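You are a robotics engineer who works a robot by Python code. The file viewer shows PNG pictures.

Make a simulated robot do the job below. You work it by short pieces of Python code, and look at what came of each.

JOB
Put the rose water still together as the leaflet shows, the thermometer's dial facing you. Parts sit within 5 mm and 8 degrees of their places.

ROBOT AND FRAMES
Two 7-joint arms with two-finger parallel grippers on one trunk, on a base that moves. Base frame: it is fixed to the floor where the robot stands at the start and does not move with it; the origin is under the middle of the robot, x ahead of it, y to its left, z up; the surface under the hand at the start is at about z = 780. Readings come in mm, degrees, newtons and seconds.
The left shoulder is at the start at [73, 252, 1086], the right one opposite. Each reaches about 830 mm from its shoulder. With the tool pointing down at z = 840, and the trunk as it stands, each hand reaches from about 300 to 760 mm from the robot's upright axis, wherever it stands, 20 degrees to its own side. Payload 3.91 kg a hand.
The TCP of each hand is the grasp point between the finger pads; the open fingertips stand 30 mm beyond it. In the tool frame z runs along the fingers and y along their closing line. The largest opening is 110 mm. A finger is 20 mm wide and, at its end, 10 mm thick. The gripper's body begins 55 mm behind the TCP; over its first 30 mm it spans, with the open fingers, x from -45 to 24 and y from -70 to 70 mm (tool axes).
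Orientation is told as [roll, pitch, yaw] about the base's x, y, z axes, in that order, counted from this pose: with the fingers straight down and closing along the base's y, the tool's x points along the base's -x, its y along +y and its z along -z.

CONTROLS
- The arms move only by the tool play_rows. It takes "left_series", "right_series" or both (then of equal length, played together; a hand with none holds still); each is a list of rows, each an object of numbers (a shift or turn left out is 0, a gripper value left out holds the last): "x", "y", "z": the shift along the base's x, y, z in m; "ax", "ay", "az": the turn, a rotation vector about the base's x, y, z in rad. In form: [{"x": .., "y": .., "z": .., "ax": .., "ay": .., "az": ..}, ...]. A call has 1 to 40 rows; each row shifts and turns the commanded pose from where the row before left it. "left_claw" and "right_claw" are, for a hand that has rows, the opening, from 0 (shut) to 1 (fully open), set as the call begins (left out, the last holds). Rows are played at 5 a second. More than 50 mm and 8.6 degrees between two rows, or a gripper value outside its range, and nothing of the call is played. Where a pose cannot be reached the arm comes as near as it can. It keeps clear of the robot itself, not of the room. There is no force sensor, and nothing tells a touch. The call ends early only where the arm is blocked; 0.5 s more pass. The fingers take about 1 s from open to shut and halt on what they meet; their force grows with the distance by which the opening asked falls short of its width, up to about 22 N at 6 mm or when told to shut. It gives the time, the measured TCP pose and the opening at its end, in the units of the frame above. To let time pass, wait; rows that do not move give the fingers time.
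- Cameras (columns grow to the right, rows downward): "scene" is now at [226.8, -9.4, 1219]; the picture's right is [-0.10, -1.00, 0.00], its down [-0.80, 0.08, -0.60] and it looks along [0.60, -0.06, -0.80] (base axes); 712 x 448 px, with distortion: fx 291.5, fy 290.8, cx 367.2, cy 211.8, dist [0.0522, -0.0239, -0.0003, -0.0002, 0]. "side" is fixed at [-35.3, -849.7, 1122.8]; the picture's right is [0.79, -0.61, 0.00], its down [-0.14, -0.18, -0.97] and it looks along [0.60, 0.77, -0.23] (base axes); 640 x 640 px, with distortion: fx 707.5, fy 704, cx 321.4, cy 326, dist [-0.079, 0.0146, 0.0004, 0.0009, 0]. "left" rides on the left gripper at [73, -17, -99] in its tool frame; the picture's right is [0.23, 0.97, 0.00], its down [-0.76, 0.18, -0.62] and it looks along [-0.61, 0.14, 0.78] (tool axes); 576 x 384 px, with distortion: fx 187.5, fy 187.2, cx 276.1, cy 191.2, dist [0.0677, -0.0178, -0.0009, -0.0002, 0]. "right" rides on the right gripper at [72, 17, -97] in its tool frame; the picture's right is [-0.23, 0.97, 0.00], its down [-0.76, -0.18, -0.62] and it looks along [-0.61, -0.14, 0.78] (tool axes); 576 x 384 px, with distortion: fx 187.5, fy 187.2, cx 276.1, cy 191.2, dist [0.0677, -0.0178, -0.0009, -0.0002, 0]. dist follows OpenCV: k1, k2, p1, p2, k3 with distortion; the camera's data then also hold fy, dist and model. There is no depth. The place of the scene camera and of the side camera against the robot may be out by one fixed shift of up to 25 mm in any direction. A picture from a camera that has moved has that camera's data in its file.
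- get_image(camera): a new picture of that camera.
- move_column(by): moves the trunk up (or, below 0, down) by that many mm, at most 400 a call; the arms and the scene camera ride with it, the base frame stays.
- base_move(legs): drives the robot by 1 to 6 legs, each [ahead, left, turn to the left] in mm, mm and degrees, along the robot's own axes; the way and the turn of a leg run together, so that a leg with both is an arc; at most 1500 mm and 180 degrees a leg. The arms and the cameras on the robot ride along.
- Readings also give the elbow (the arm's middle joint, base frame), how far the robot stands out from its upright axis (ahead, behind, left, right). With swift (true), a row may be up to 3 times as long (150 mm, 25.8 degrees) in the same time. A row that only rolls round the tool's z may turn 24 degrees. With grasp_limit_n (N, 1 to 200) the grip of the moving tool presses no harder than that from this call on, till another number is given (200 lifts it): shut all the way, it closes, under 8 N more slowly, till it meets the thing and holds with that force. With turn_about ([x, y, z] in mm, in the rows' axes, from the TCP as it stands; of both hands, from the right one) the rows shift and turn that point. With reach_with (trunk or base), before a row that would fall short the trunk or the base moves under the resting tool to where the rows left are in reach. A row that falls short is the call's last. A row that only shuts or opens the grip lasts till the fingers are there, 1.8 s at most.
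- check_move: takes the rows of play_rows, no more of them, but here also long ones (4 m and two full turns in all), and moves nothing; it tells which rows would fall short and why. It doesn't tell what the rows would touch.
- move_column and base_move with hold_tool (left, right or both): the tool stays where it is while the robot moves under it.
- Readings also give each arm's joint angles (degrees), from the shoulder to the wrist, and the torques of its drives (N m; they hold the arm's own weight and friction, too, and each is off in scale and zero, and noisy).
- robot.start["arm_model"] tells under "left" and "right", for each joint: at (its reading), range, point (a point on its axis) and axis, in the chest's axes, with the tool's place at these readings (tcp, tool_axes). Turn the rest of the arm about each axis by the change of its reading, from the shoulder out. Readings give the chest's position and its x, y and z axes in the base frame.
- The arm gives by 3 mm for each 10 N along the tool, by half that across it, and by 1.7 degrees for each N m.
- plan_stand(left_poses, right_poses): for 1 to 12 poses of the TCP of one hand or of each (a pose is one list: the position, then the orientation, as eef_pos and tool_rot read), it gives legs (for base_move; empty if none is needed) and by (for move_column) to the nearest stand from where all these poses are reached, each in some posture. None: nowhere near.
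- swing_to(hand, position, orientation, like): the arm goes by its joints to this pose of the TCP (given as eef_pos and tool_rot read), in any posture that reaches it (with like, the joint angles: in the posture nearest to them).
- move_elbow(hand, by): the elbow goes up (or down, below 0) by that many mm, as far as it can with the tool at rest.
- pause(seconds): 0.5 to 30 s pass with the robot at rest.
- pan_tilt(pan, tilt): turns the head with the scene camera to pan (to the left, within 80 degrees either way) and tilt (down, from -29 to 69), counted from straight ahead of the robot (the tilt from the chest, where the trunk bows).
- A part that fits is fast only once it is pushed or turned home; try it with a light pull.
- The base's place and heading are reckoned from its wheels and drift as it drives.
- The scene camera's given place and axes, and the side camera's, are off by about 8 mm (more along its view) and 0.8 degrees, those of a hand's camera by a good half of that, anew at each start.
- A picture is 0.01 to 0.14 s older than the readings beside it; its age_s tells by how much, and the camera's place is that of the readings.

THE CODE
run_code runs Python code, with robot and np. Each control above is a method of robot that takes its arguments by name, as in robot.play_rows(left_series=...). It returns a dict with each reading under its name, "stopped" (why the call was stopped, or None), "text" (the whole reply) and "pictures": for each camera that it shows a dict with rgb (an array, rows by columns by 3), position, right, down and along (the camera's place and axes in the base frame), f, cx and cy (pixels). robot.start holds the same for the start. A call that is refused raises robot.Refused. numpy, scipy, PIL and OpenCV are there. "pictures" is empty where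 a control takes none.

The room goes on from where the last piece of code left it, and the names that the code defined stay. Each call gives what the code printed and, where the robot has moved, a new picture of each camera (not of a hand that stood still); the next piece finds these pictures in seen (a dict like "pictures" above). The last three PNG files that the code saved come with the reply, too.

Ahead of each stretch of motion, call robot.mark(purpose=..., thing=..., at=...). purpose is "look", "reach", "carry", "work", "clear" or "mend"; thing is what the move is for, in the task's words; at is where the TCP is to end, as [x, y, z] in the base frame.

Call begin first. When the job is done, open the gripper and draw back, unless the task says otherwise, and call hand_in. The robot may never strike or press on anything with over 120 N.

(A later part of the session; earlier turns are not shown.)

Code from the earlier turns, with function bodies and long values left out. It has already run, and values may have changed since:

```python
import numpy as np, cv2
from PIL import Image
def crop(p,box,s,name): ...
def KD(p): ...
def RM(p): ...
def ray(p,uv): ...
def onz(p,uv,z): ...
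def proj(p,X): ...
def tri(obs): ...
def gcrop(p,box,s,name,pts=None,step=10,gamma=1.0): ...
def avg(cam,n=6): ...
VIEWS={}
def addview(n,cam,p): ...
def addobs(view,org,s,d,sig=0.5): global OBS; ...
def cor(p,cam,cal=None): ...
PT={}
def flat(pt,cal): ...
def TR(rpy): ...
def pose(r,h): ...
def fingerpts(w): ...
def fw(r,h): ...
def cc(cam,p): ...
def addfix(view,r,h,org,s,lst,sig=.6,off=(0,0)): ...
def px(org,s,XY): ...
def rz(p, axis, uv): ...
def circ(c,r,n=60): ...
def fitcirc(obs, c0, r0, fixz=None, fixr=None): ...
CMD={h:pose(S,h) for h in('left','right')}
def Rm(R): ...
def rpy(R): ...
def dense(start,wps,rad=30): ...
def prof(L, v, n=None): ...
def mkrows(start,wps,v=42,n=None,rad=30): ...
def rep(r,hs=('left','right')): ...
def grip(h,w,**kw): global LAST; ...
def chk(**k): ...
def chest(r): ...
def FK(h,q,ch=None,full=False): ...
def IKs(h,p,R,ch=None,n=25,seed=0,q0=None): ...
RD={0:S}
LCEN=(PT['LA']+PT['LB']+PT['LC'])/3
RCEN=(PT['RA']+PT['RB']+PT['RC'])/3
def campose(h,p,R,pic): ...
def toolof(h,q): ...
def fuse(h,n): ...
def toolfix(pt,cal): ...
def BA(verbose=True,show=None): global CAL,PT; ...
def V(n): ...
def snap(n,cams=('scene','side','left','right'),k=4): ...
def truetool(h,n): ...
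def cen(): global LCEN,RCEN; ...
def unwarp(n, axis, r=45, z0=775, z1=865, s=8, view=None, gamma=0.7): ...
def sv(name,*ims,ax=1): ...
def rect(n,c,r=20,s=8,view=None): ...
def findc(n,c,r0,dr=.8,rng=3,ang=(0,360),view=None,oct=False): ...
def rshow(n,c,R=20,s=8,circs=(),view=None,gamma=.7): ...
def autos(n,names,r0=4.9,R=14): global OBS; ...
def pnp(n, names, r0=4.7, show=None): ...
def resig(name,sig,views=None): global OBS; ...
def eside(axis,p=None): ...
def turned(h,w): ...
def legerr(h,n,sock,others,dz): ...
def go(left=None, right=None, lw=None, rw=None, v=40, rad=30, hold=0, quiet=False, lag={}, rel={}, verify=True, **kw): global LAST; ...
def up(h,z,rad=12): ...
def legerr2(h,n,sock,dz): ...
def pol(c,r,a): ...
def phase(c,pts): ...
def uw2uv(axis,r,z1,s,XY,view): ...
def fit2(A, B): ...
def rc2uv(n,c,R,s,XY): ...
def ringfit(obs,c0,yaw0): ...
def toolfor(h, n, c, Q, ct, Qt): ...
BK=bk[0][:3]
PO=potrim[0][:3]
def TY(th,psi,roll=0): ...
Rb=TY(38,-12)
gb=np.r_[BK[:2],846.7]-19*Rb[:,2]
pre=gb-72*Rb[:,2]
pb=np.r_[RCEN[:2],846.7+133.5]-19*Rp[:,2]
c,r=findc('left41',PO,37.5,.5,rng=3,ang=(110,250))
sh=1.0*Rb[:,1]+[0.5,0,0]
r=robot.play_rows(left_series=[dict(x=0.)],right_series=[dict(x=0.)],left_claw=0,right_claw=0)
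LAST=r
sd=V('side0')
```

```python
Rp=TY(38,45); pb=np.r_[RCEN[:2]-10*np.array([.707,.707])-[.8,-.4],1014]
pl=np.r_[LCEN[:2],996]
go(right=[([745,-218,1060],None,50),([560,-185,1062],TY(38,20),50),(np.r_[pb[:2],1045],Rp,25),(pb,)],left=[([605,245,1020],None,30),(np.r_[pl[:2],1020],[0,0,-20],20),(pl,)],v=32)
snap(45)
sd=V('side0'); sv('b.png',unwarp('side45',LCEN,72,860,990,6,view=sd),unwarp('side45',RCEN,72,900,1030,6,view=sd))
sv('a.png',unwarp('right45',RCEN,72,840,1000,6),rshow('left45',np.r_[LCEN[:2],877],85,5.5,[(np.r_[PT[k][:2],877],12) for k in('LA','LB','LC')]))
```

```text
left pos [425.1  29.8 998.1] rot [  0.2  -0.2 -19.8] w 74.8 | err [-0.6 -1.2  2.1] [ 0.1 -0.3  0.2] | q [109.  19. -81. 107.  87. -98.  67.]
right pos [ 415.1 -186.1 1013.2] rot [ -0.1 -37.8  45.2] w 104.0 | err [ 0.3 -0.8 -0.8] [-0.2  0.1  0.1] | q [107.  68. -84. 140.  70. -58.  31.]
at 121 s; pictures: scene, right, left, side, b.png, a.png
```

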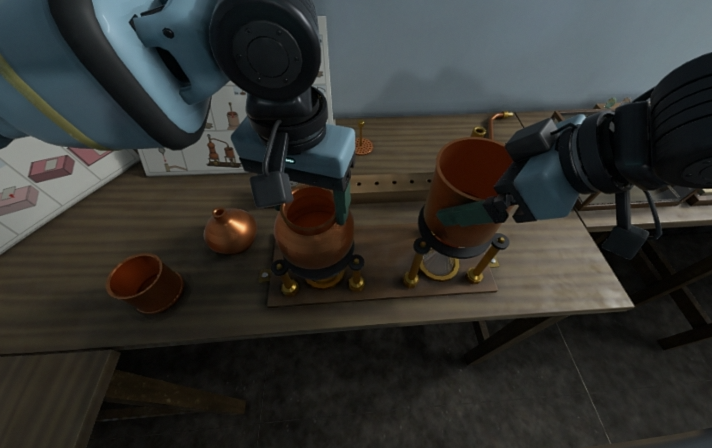

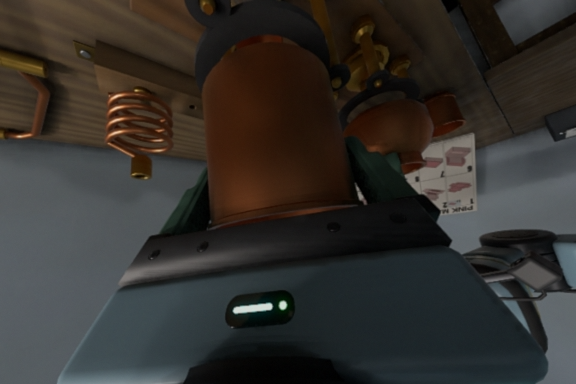

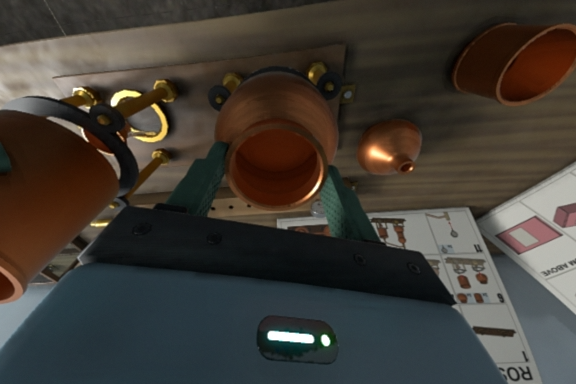

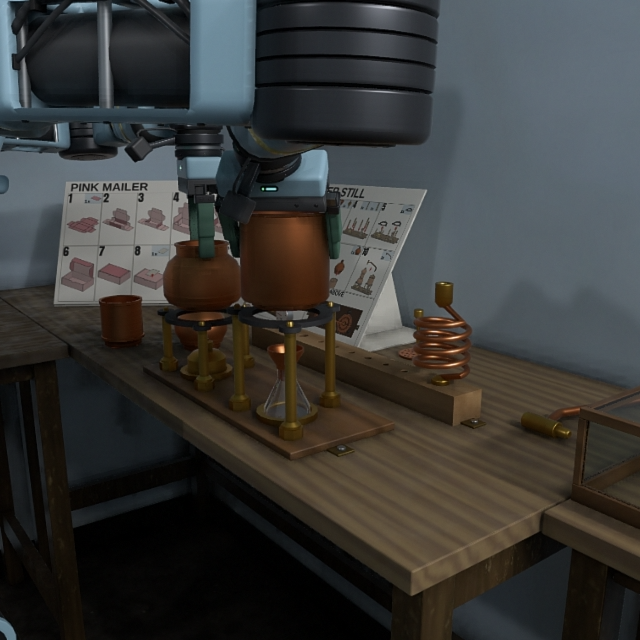

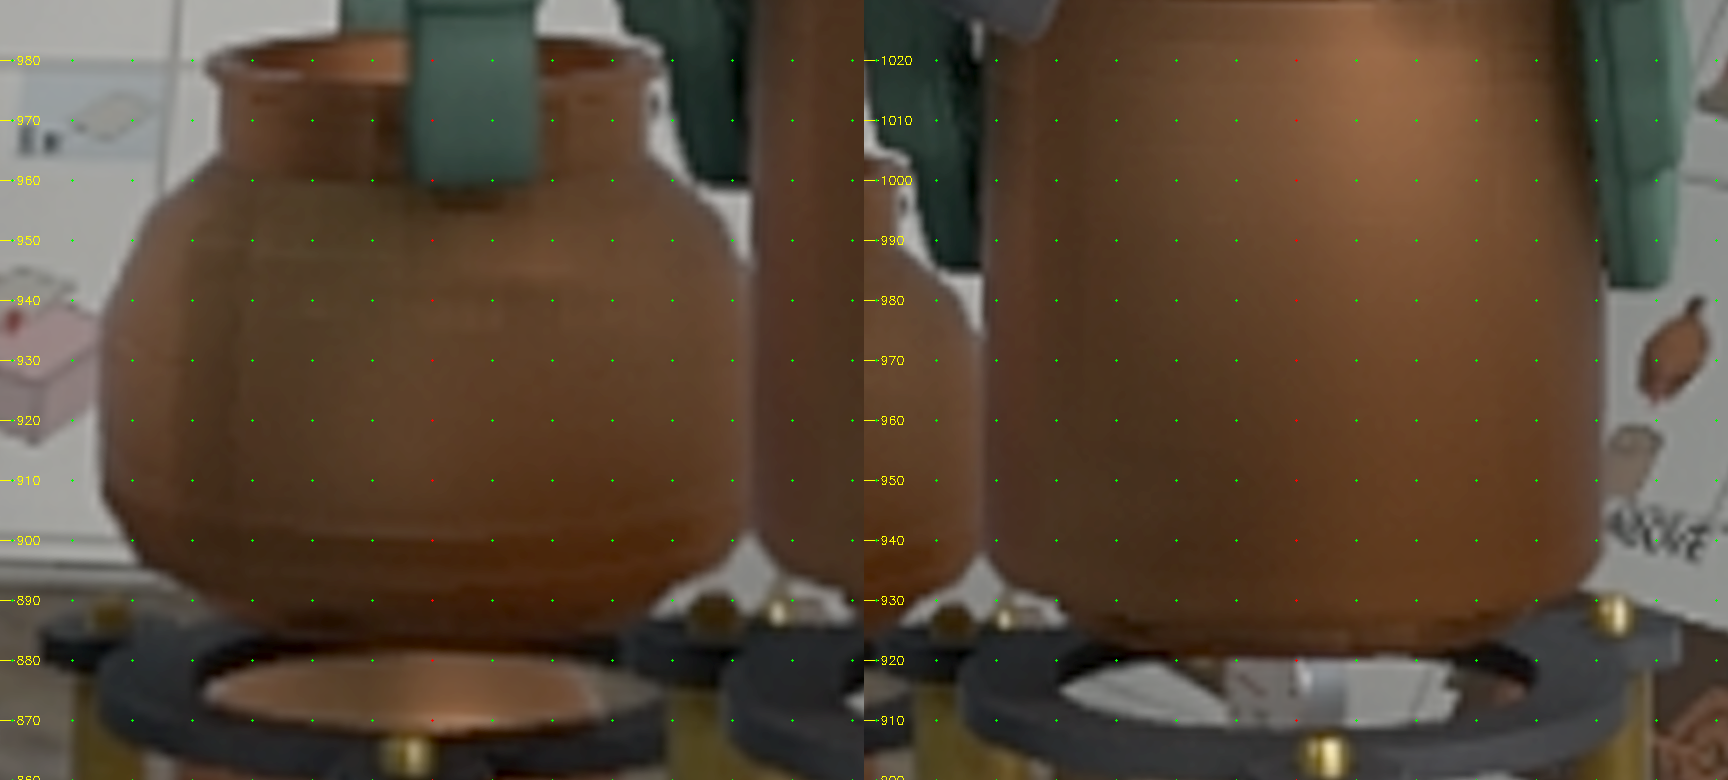

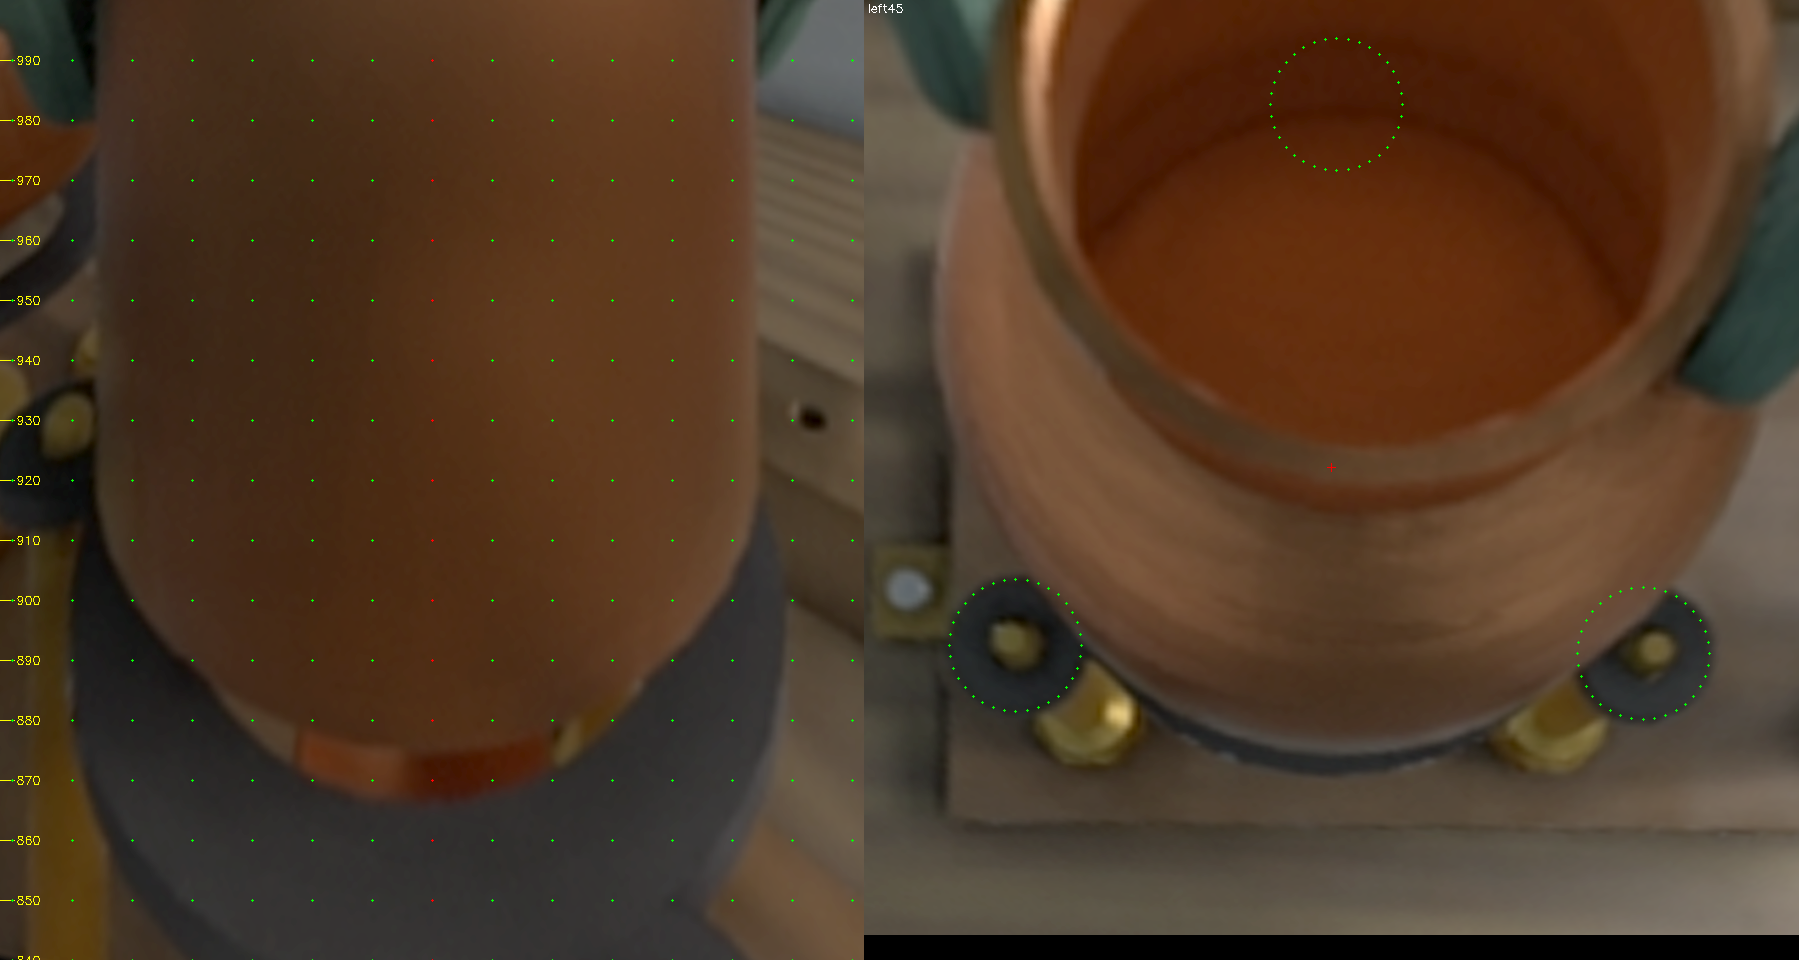

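```python
p,R=truetool('left',45)
print('pot rim',findc('left45',np.r_[LCEN[:2],p[2]-17.3],37.6,.5,rng=3),'eyes',[findc('left45',np.r_[PT[k][:2],877],12,.3,rng=2,ang=a)[0]-PT[k] for k,a in(('LB',(20,220)),('LC',(140,340)))],LCEN)
print(eside(RCEN,V('left45')),eside(LCEN,V('right45')),eside(RCEN,V('scene45')),eside(LCEN,V('scene45')))
sv('a.png',unwarp('left45',RCEN,75,850,1010,5.5),unwarp('right45',LCEN,75,830,990,5.5))
sv('b.png',unwarp('scene45',RCEN,75,830,1020,5.5),unwarp('scene45',LCEN,75,770,960,5.5))
```

```text
pot rim (array([422.7,  29.9, 979.9]), np.float64(37.29017837401726)) eyes [array([-0.2, -0.1, 77.1]), array([-0.3, -0.3, 77.1])] [425.7  31.  799.9]
[-0.9 -0.3] [ 0.9 -0.4] [-0.6 -0.8] [ 0.2 -1. ]
at 121 s; pictures: a.png, b.png
```

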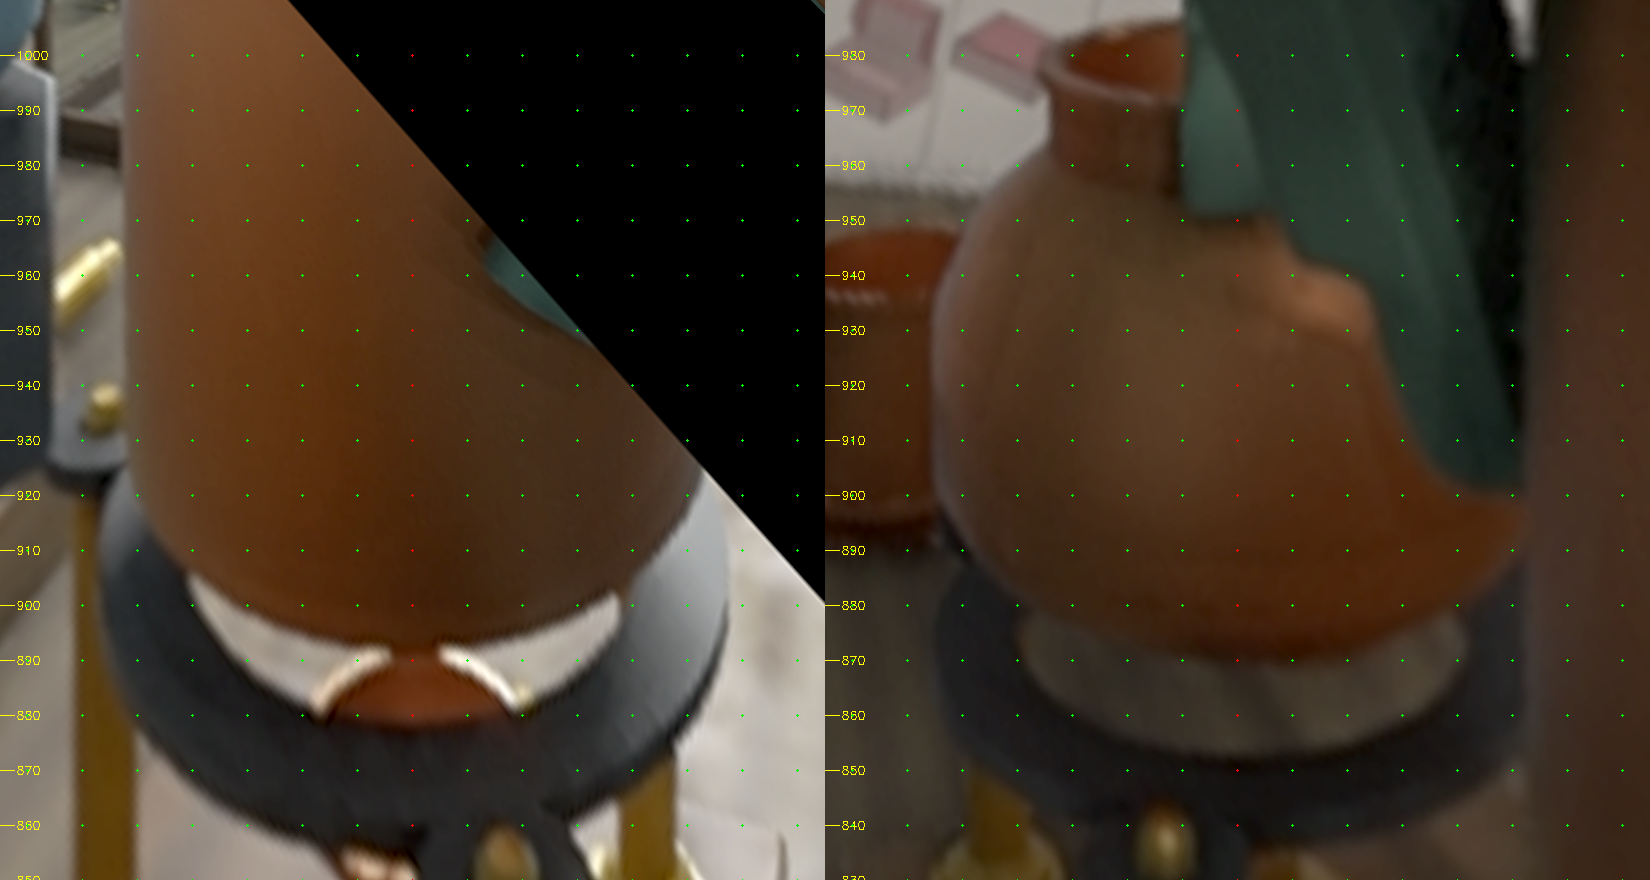

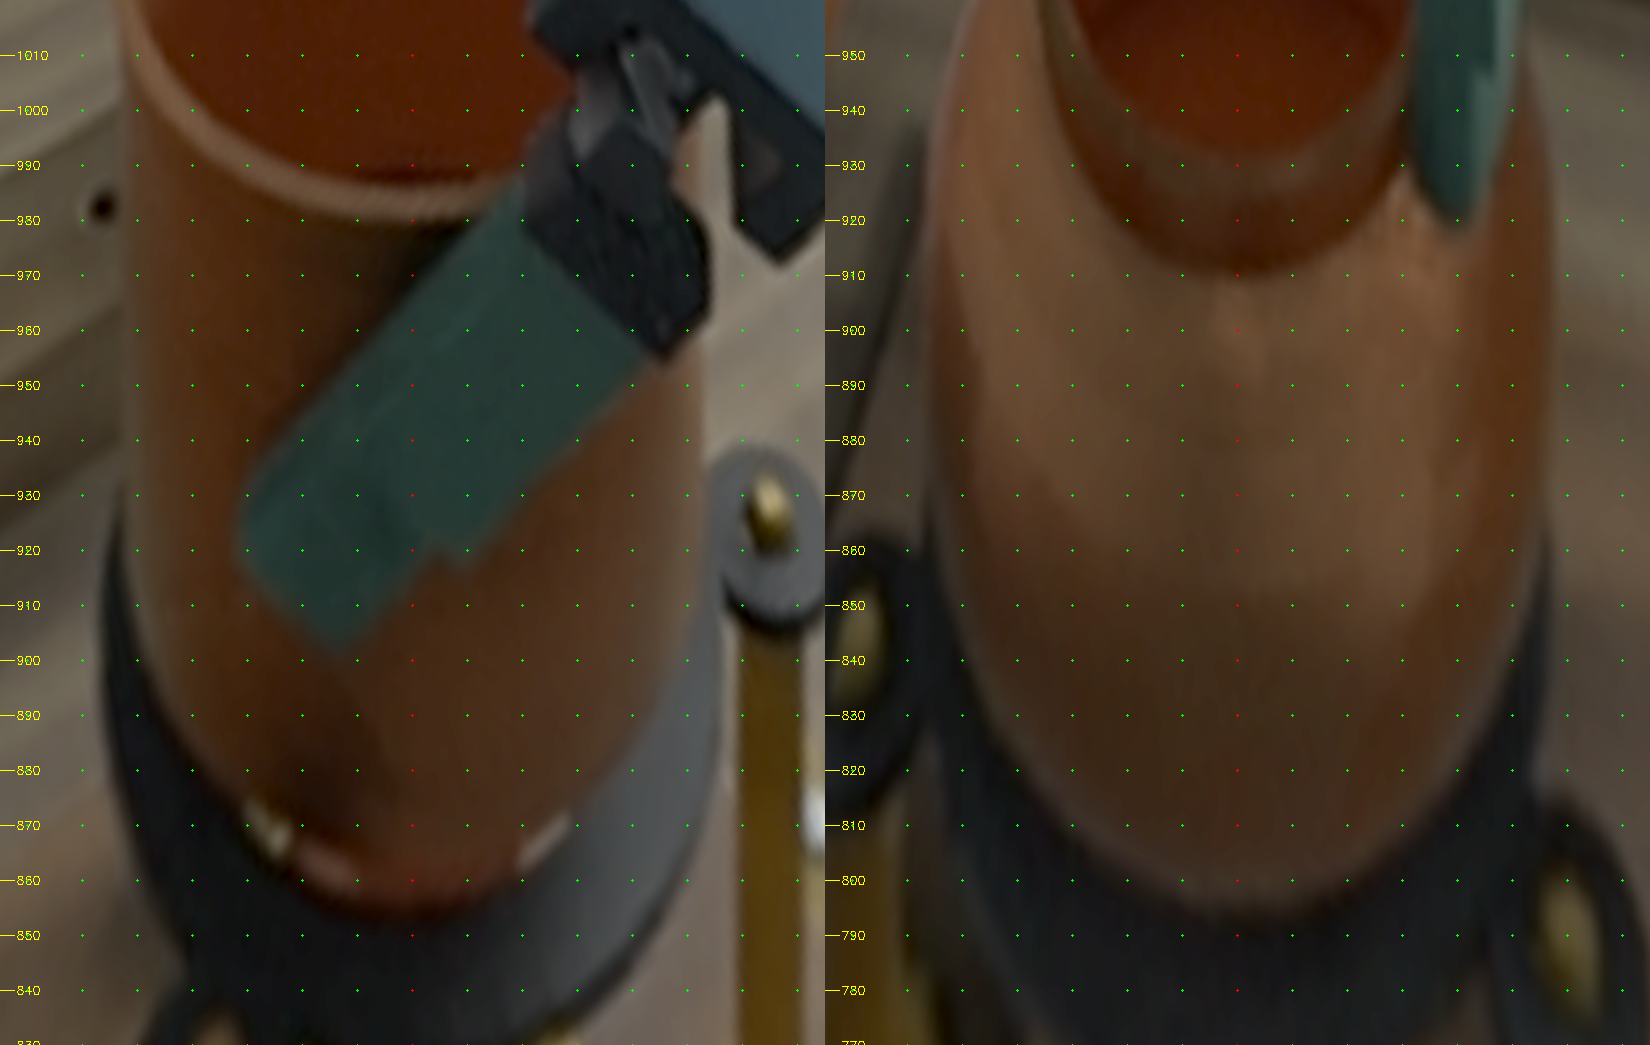

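```python
pl=CMD['left'][0]+[.9,.9,0]; pr=CMD['right'][0]+[.6,.2,0]
robot.mark(purpose='work',thing='pot and cooler into their rings',at=[float(pl[0]),float(pl[1]),978])
go(left=[(pl+[0,0,-4],None,1),(np.r_[pl[:2],972],)],right=[(pr+[0,0,-4],None,1),(np.r_[pr[:2],990.5],)],v=6)
for h in('left','right'): print(RD[45][h+'_joint torques'],LAST[h+'_joint torques'])
snap(46)
sd=V('side0'); sv('b.png',unwarp('side46',LCEN,72,850,980,6,view=sd),unwarp('side46',RCEN,72,900,1030,6,view=sd))
```

```text
left pos [426.6  32.6 976.7] rot [  0.   -0.2 -19.8] w 74.8 | err [-0.   0.7  4.7] [-0.1 -0.2  0.2] | q [106.  19. -83. 106.  85. -96.  66.]
right pos [ 416.9 -185.3  995.7] rot [  0.1 -38.4  45. ] w 104.0 | err [ 1.5 -0.2  5.2] [ 0.3 -0.2  0.1] | q [104.  68. -85. 139.  66. -56.  32.]
[18.88, 3.5, 7.64, 2.7, -0.05, 0.01, -0.1] [14.52, 3.32, 4.33, 2.32, -0.37, -0.32, -0.06]
[16.04, -0.04, 10.44, -0.08, -0.23, 0.64, 0.05] [9.7, 1.0, 4.97, 0.58, 0.25, -0.48, -0.2]
at 123 s; pictures: scene, right, left, side, b.png
```

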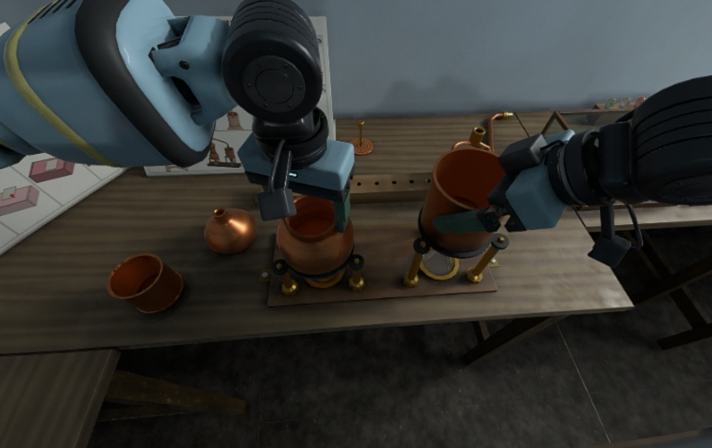

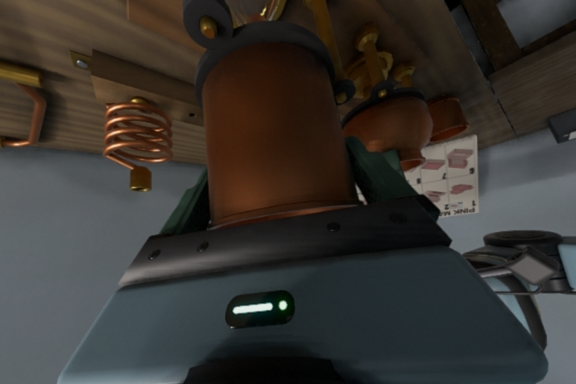

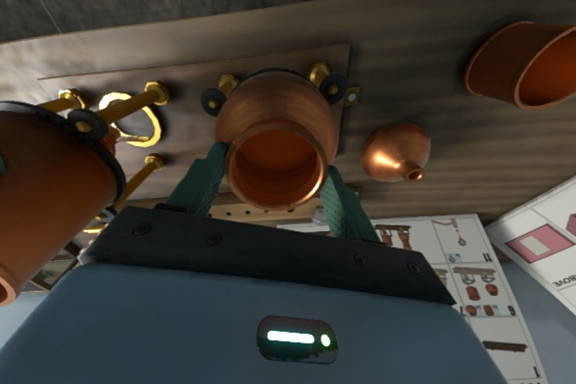

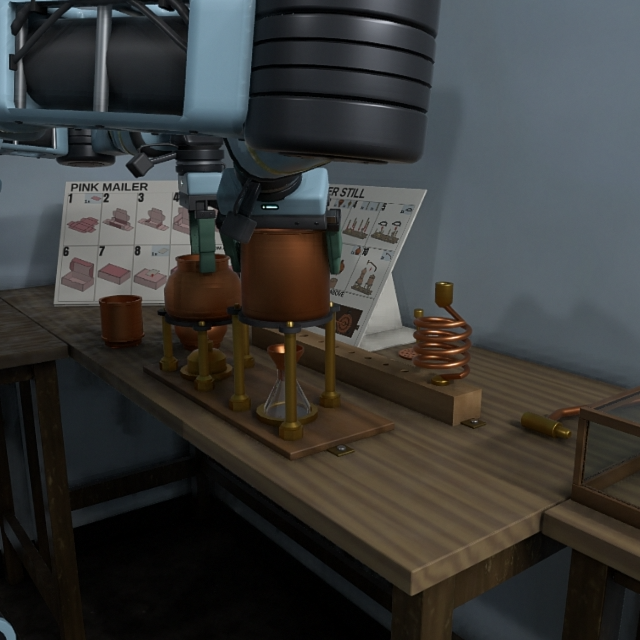

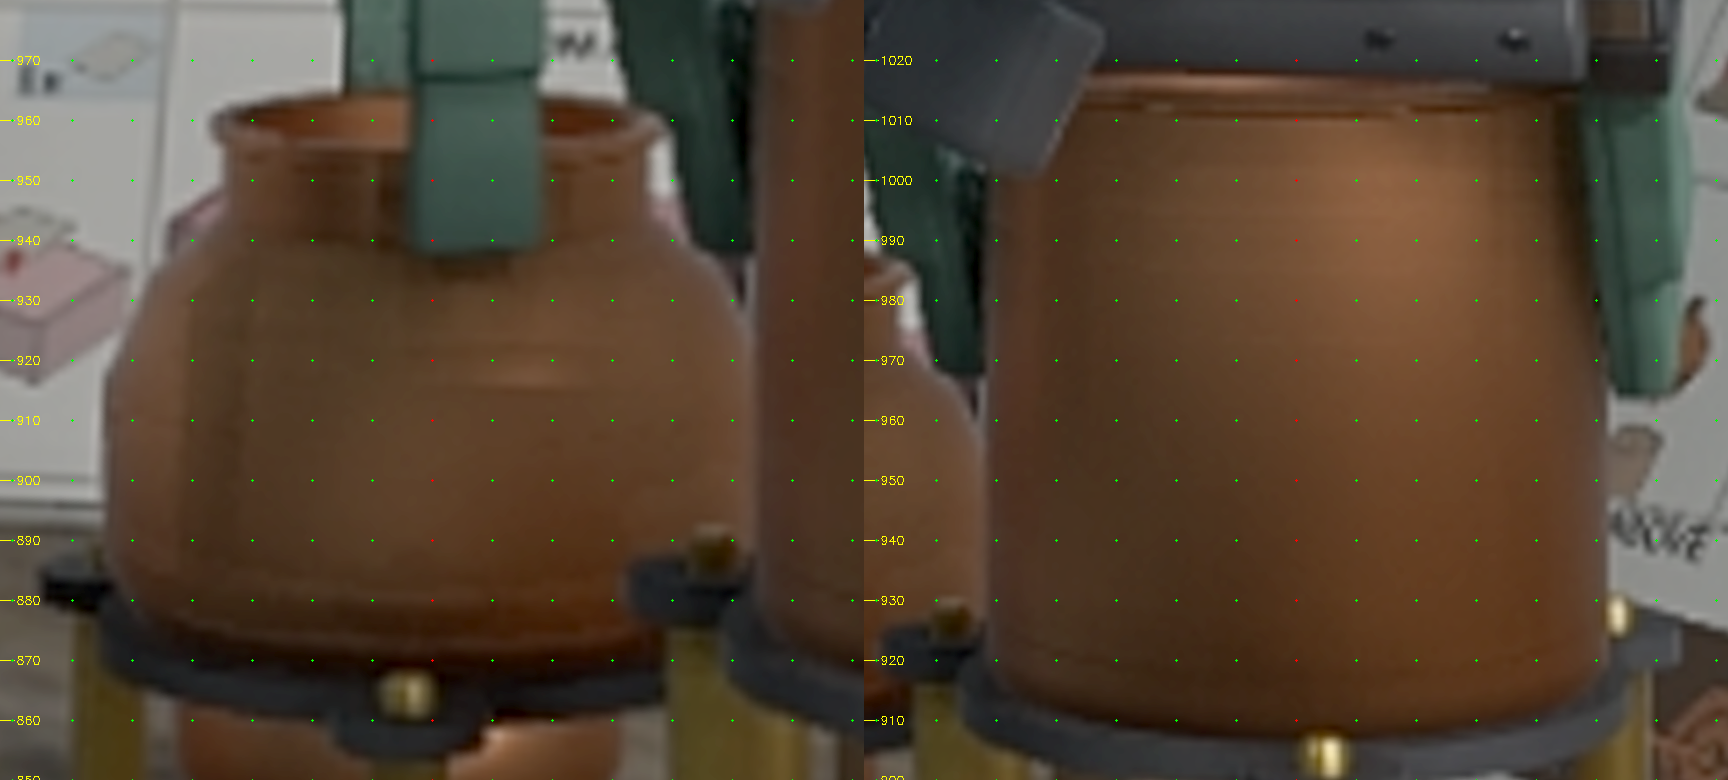

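```python
a=np.array(Image.fromarray(VIEWS['right29'][1]['rgb'][135:205,355:495][::-1,::-1]).resize((1260,630),Image.LANCZOS))
b=np.array(Image.fromarray(VIEWS['left24'][1]['rgb'][135:205,60:200][::-1,::-1]).resize((1260,630),Image.LANCZOS))
f=lambda im:(255*(im/255.)**.6).astype(np.uint8)
sv('a.png',f(a),f(b),ax=0)
CO=PT['coil']; sd=V('side0')
print(tri([(V('right17'),px((150,20),5,(186,695))),(V('scene0'),px((230,50),5,(1432,343))),(V('right1'),px((200,10),5,(472,797)))]),CO)
print(tri([(V('right17'),px((150,20),5,(288,578))),(sd,px((80,250),3,(1143,378)))]))
col=fitcirc([(V('scene0'),px((30,110),6,[(61,1050),(110,940),(240,835),(380,792),(470,815),(503,890),(450,1010),(300,1113),(180,1140),(90,1110)])),(V('left0'),px((270,70),8,[(725,520),(790,385),(900,303),(1010,277),(1100,305),(1137,390),(1090,510),(980,605),(860,645),(770,615)])),(sd,px((90,265),7,[(64,252),(364,234),(230,210)]))],[410,303,859],37); print(col); CL=col[0][:3]
sv('b.png',unwarp('side0',CO,50,800,955,6),unwarp('side46',CL,50,760,880,6,view=sd),unwarp('side0',PT['onion'],50,760,880,6))
```

```text
(array([ 598.8, -296.2,  904.7]), [array([ 1.1, -0.2]), array([ 0.7, -0.2]), array([-0.1,  0. ])]) [ 600.8 -263.8  945. ]
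(array([ 601.3, -297.1,  834. ]), [array([-0.1,  0.2]), array([-0.2,  0.1])])
(array([409.5, 305.1, 858.1,  36.9]), np.float64(0.3963131191433362))
at 123 s; pictures: a.png, b.png
```

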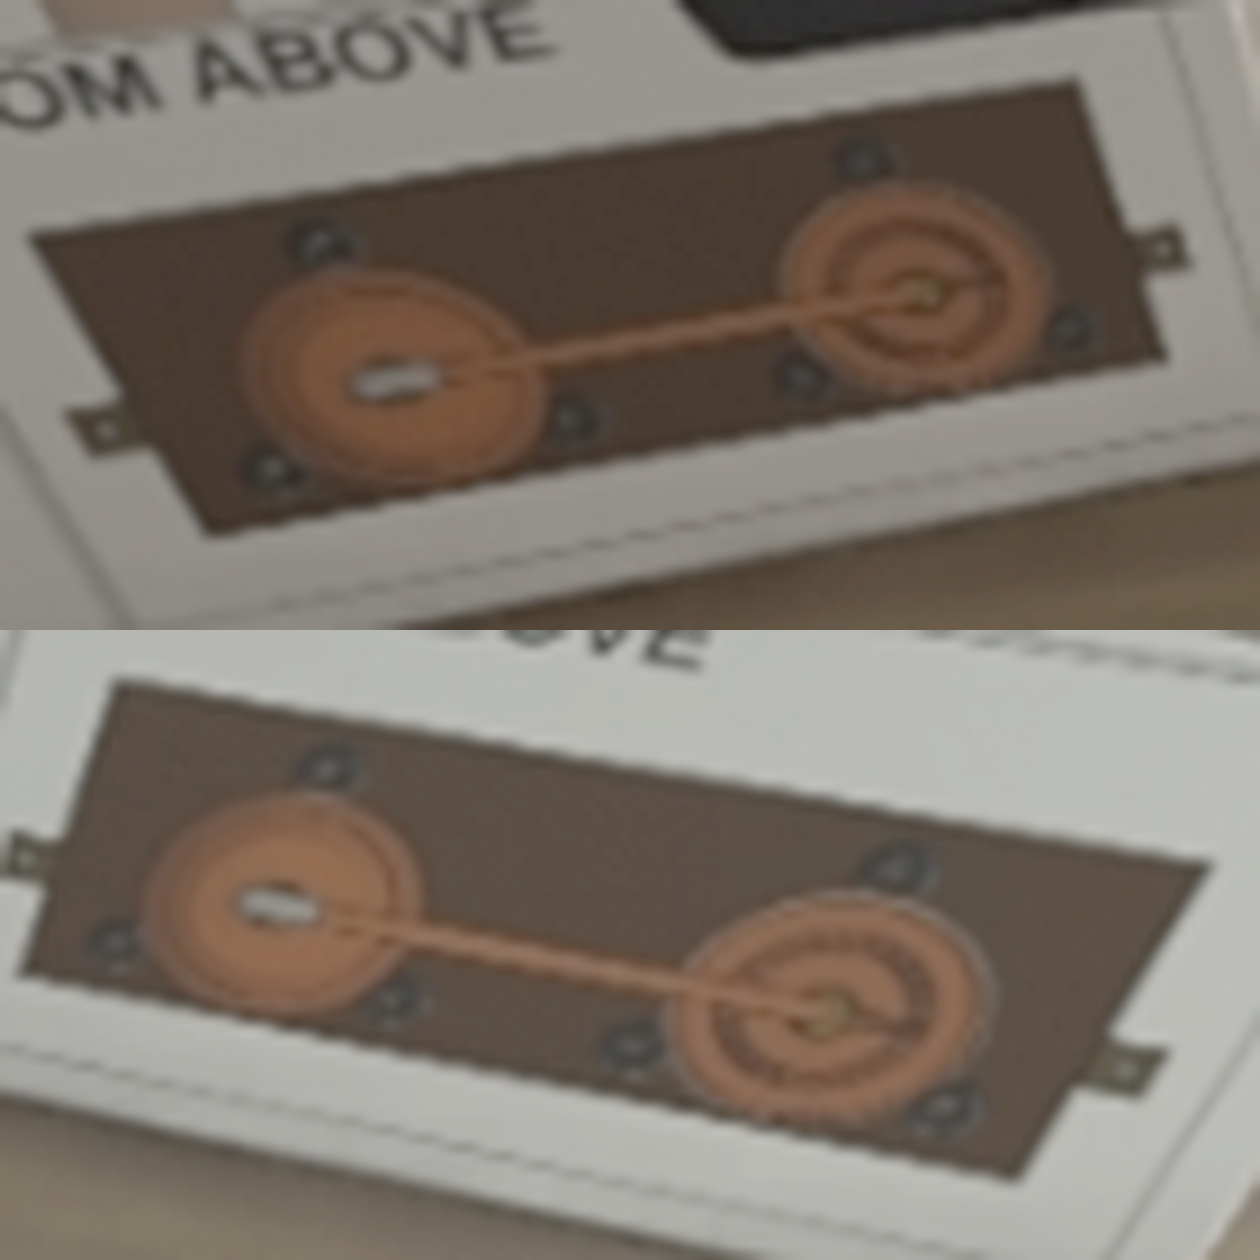

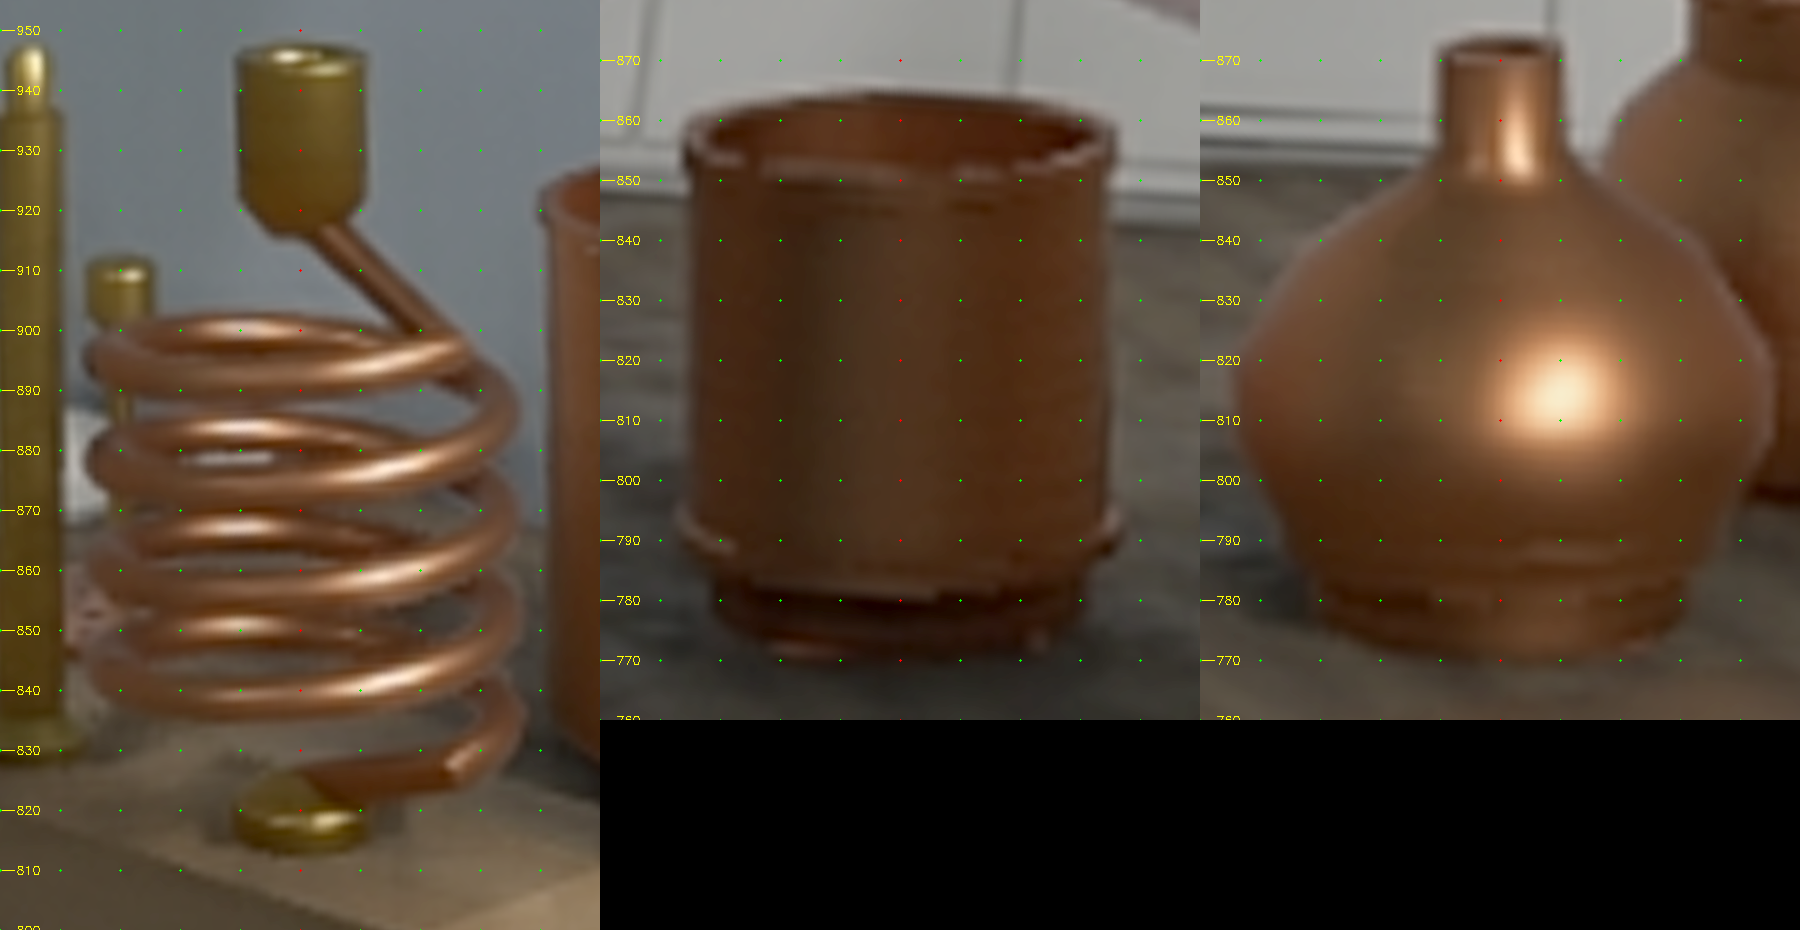

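```python
Rc=TY(15,45); gc=np.r_[CO[:2],934]-19*Rc[:,2]; pc=np.r_[RCEN[:2],934]-19*Rc[:,2]
back=CMD['right'][0]+[0,0,4.5]-80*CMD['right'][1][:,2]
print(chk(right=[(back,),([470,-320,1060],Rc),(gc+[0,0,40],),(gc,),(gc+[0,0,250],),(pc+[0,0,250],),(pc+[0,0,100],)]))
print(chk(left=[up('left',1020),([410,305,1020],[0,0,0]),([410,305,876],),([410,305,1085],),([426,31,1085],[0,0,-20]),([426,31,1042],)]))
robot.mark(purpose='reach',thing='column and coil',at=[float(v) for v in gc])
go(right=[(back,None,15),([470,-315,1065],TY(20,45),50),(gc+[0,0,75],Rc,25),(gc+[0,0,38],)],left=[up('left',1020,15),([412,280,1000],[0,0,0],50),([409.5,305,915],)],lw=92,rw=110,rel={'right':4.5,'left':4},v=36)
snap(47)
print(findc('left47',CL,36.7,.6,rng=3),truetool('left',47)[0]); print(findc('right47',CO,10.5,.6,rng=3),truetool('right',47)[0])
sv('a.png',rshow('left47',CL,50,7,[(CL,36.7)]),rshow('right47',CO,20,15,[(CO,11)]))
```

```text
26 rows: every row is in reach
26 rows: every row is in reach
left pos [408.9 304.3 915.8] rot [ 0.  -0.1 -0.1] w 91.5 | err [-0.6 -0.7  0.8] [-0.  -0.1 -0.1] | q [ 96.  66. -82. 122.  80. -87.  56.]
right pos [ 597.5 -268.8  990.3] rot [  0.1 -15.   45.2] w 110.1 | err [ 0.2 -1.5 -0.1] [0.1 0.1 0.2] | q [111.  46. -86.  86.  90. -78.  -6.]
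(array([409.4, 305.5, 858.1]), np.float64(36.93961567672561)) [408.7 304.7 915.8]
(array([ 601.5, -264. ,  945. ]), np.float64(9.96939541569077)) [ 598.2 -268.4  990.7]
at 126 s; pictures: scene, right, left, side, a.png
```

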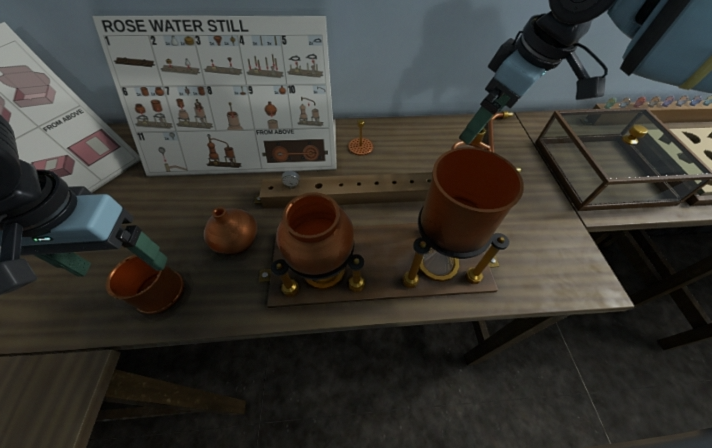

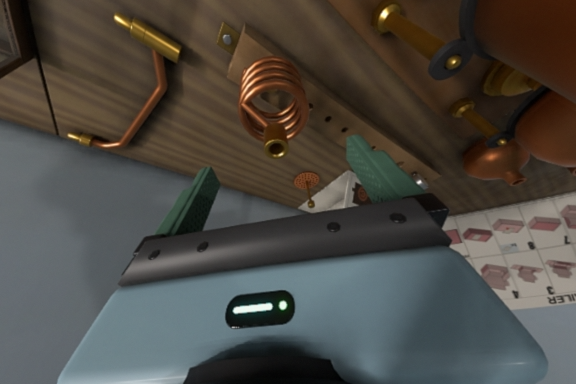

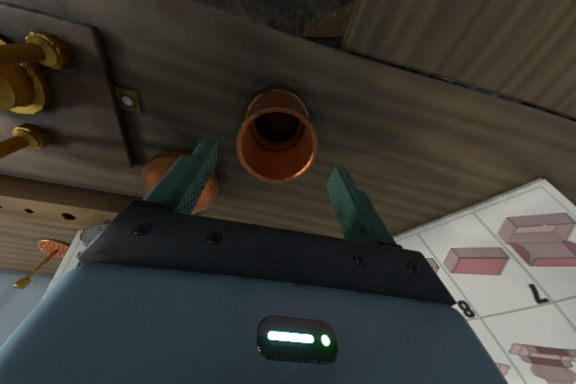

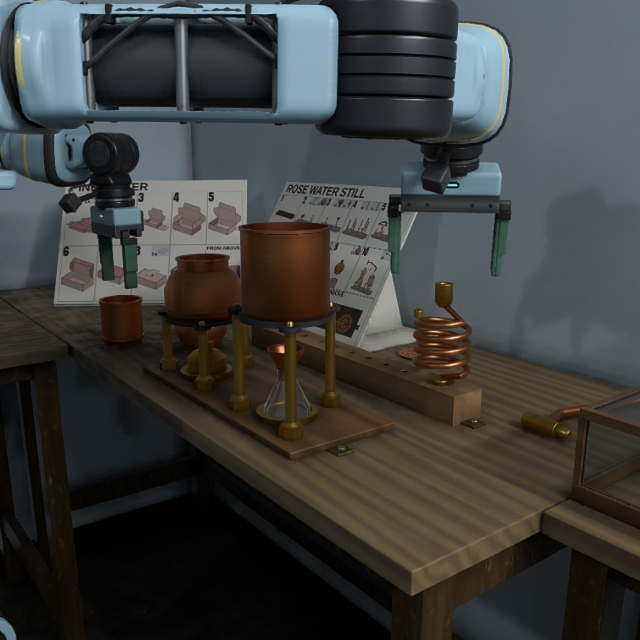

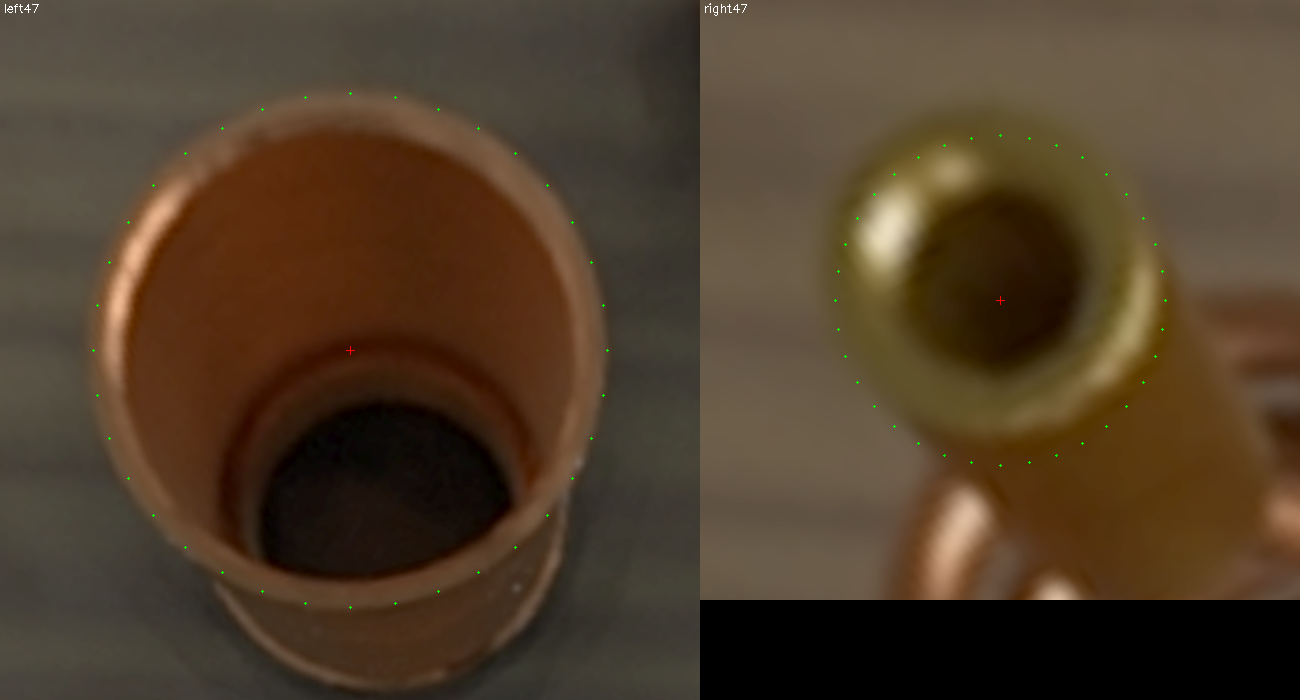

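```python
go(right=[(CMD['right'][0]+[.5,1.4,-6],None,2),(gc+[.5,1.4,0],)],left=[(CMD['left'][0]+[.7,.8,-6],None,2),([410.2,305.8,872],)],rw=36,v=16,quiet=True)
r=robot.play_rows(left_series=[dict(x=0.)],right_series=[dict(x=0.)],left_claw=0,right_claw=0); LAST=r; rep(r)
snap(48,('left','right'))
assert 68<LAST['left_grip_width']<76 and 18<LAST['right_grip_width']<25
robot.mark(purpose='carry',thing='column and coil',at=[426,31,1044])
go(right=[(CMD['right'][0]+[0,0,60],)],left=[(CMD['left'][0]+[0,0,60],)],v=20)
snap(49)
sd=V('side0'); sv('b.png',unwarp('side49',CO,50,830,1010,5.5,view=sd),unwarp('side49',CL,50,820,940,5.5,view=sd),unwarp('scene49',CO,50,830,1010,5.5))
sv('a.png',gcrop(VIEWS['right48'][1],(210,40,340,200),5,None,gamma=.6),gcrop(VIEWS['right49'][1],(210,40,340,200),5,None,gamma=.6))
```

```text
left pos [410.8 304.9 872.7] rot [ 0.1 -0.1 -0.1] w 74.0 | err [ 0.6 -0.9  0.7] [ 0.1 -0.1 -0.1] | q [ 92.  64. -84. 120.  75. -83.  56.]
right pos [ 597.8 -267.1  952.1] rot [  0.2 -15.1  45.2] w 21.1 | err [-0.  -1.2 -0.3] [0.2 0.1 0.3] | q [107.  46. -86.  85.  88. -74.  -7.]
left pos [410.1 305.  932.7] rot [ 0.  -0.1 -0.1] w 74.0 | err [-0.1 -0.8  0.7] [-0.  -0.1 -0.1] | q [ 98.  66. -81. 122.  82. -89.  56.]
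right pos [ 598.2 -265.7 1012.6] rot [  0.2 -15.1  45.2] w 21.1 | err [0.4 0.2 0.2] [0.2 0.1 0.3] | q [112.  46. -84.  85.  91. -80.  -6.]
at 130 s; pictures: scene, right, left, side, b.png, a.png
```

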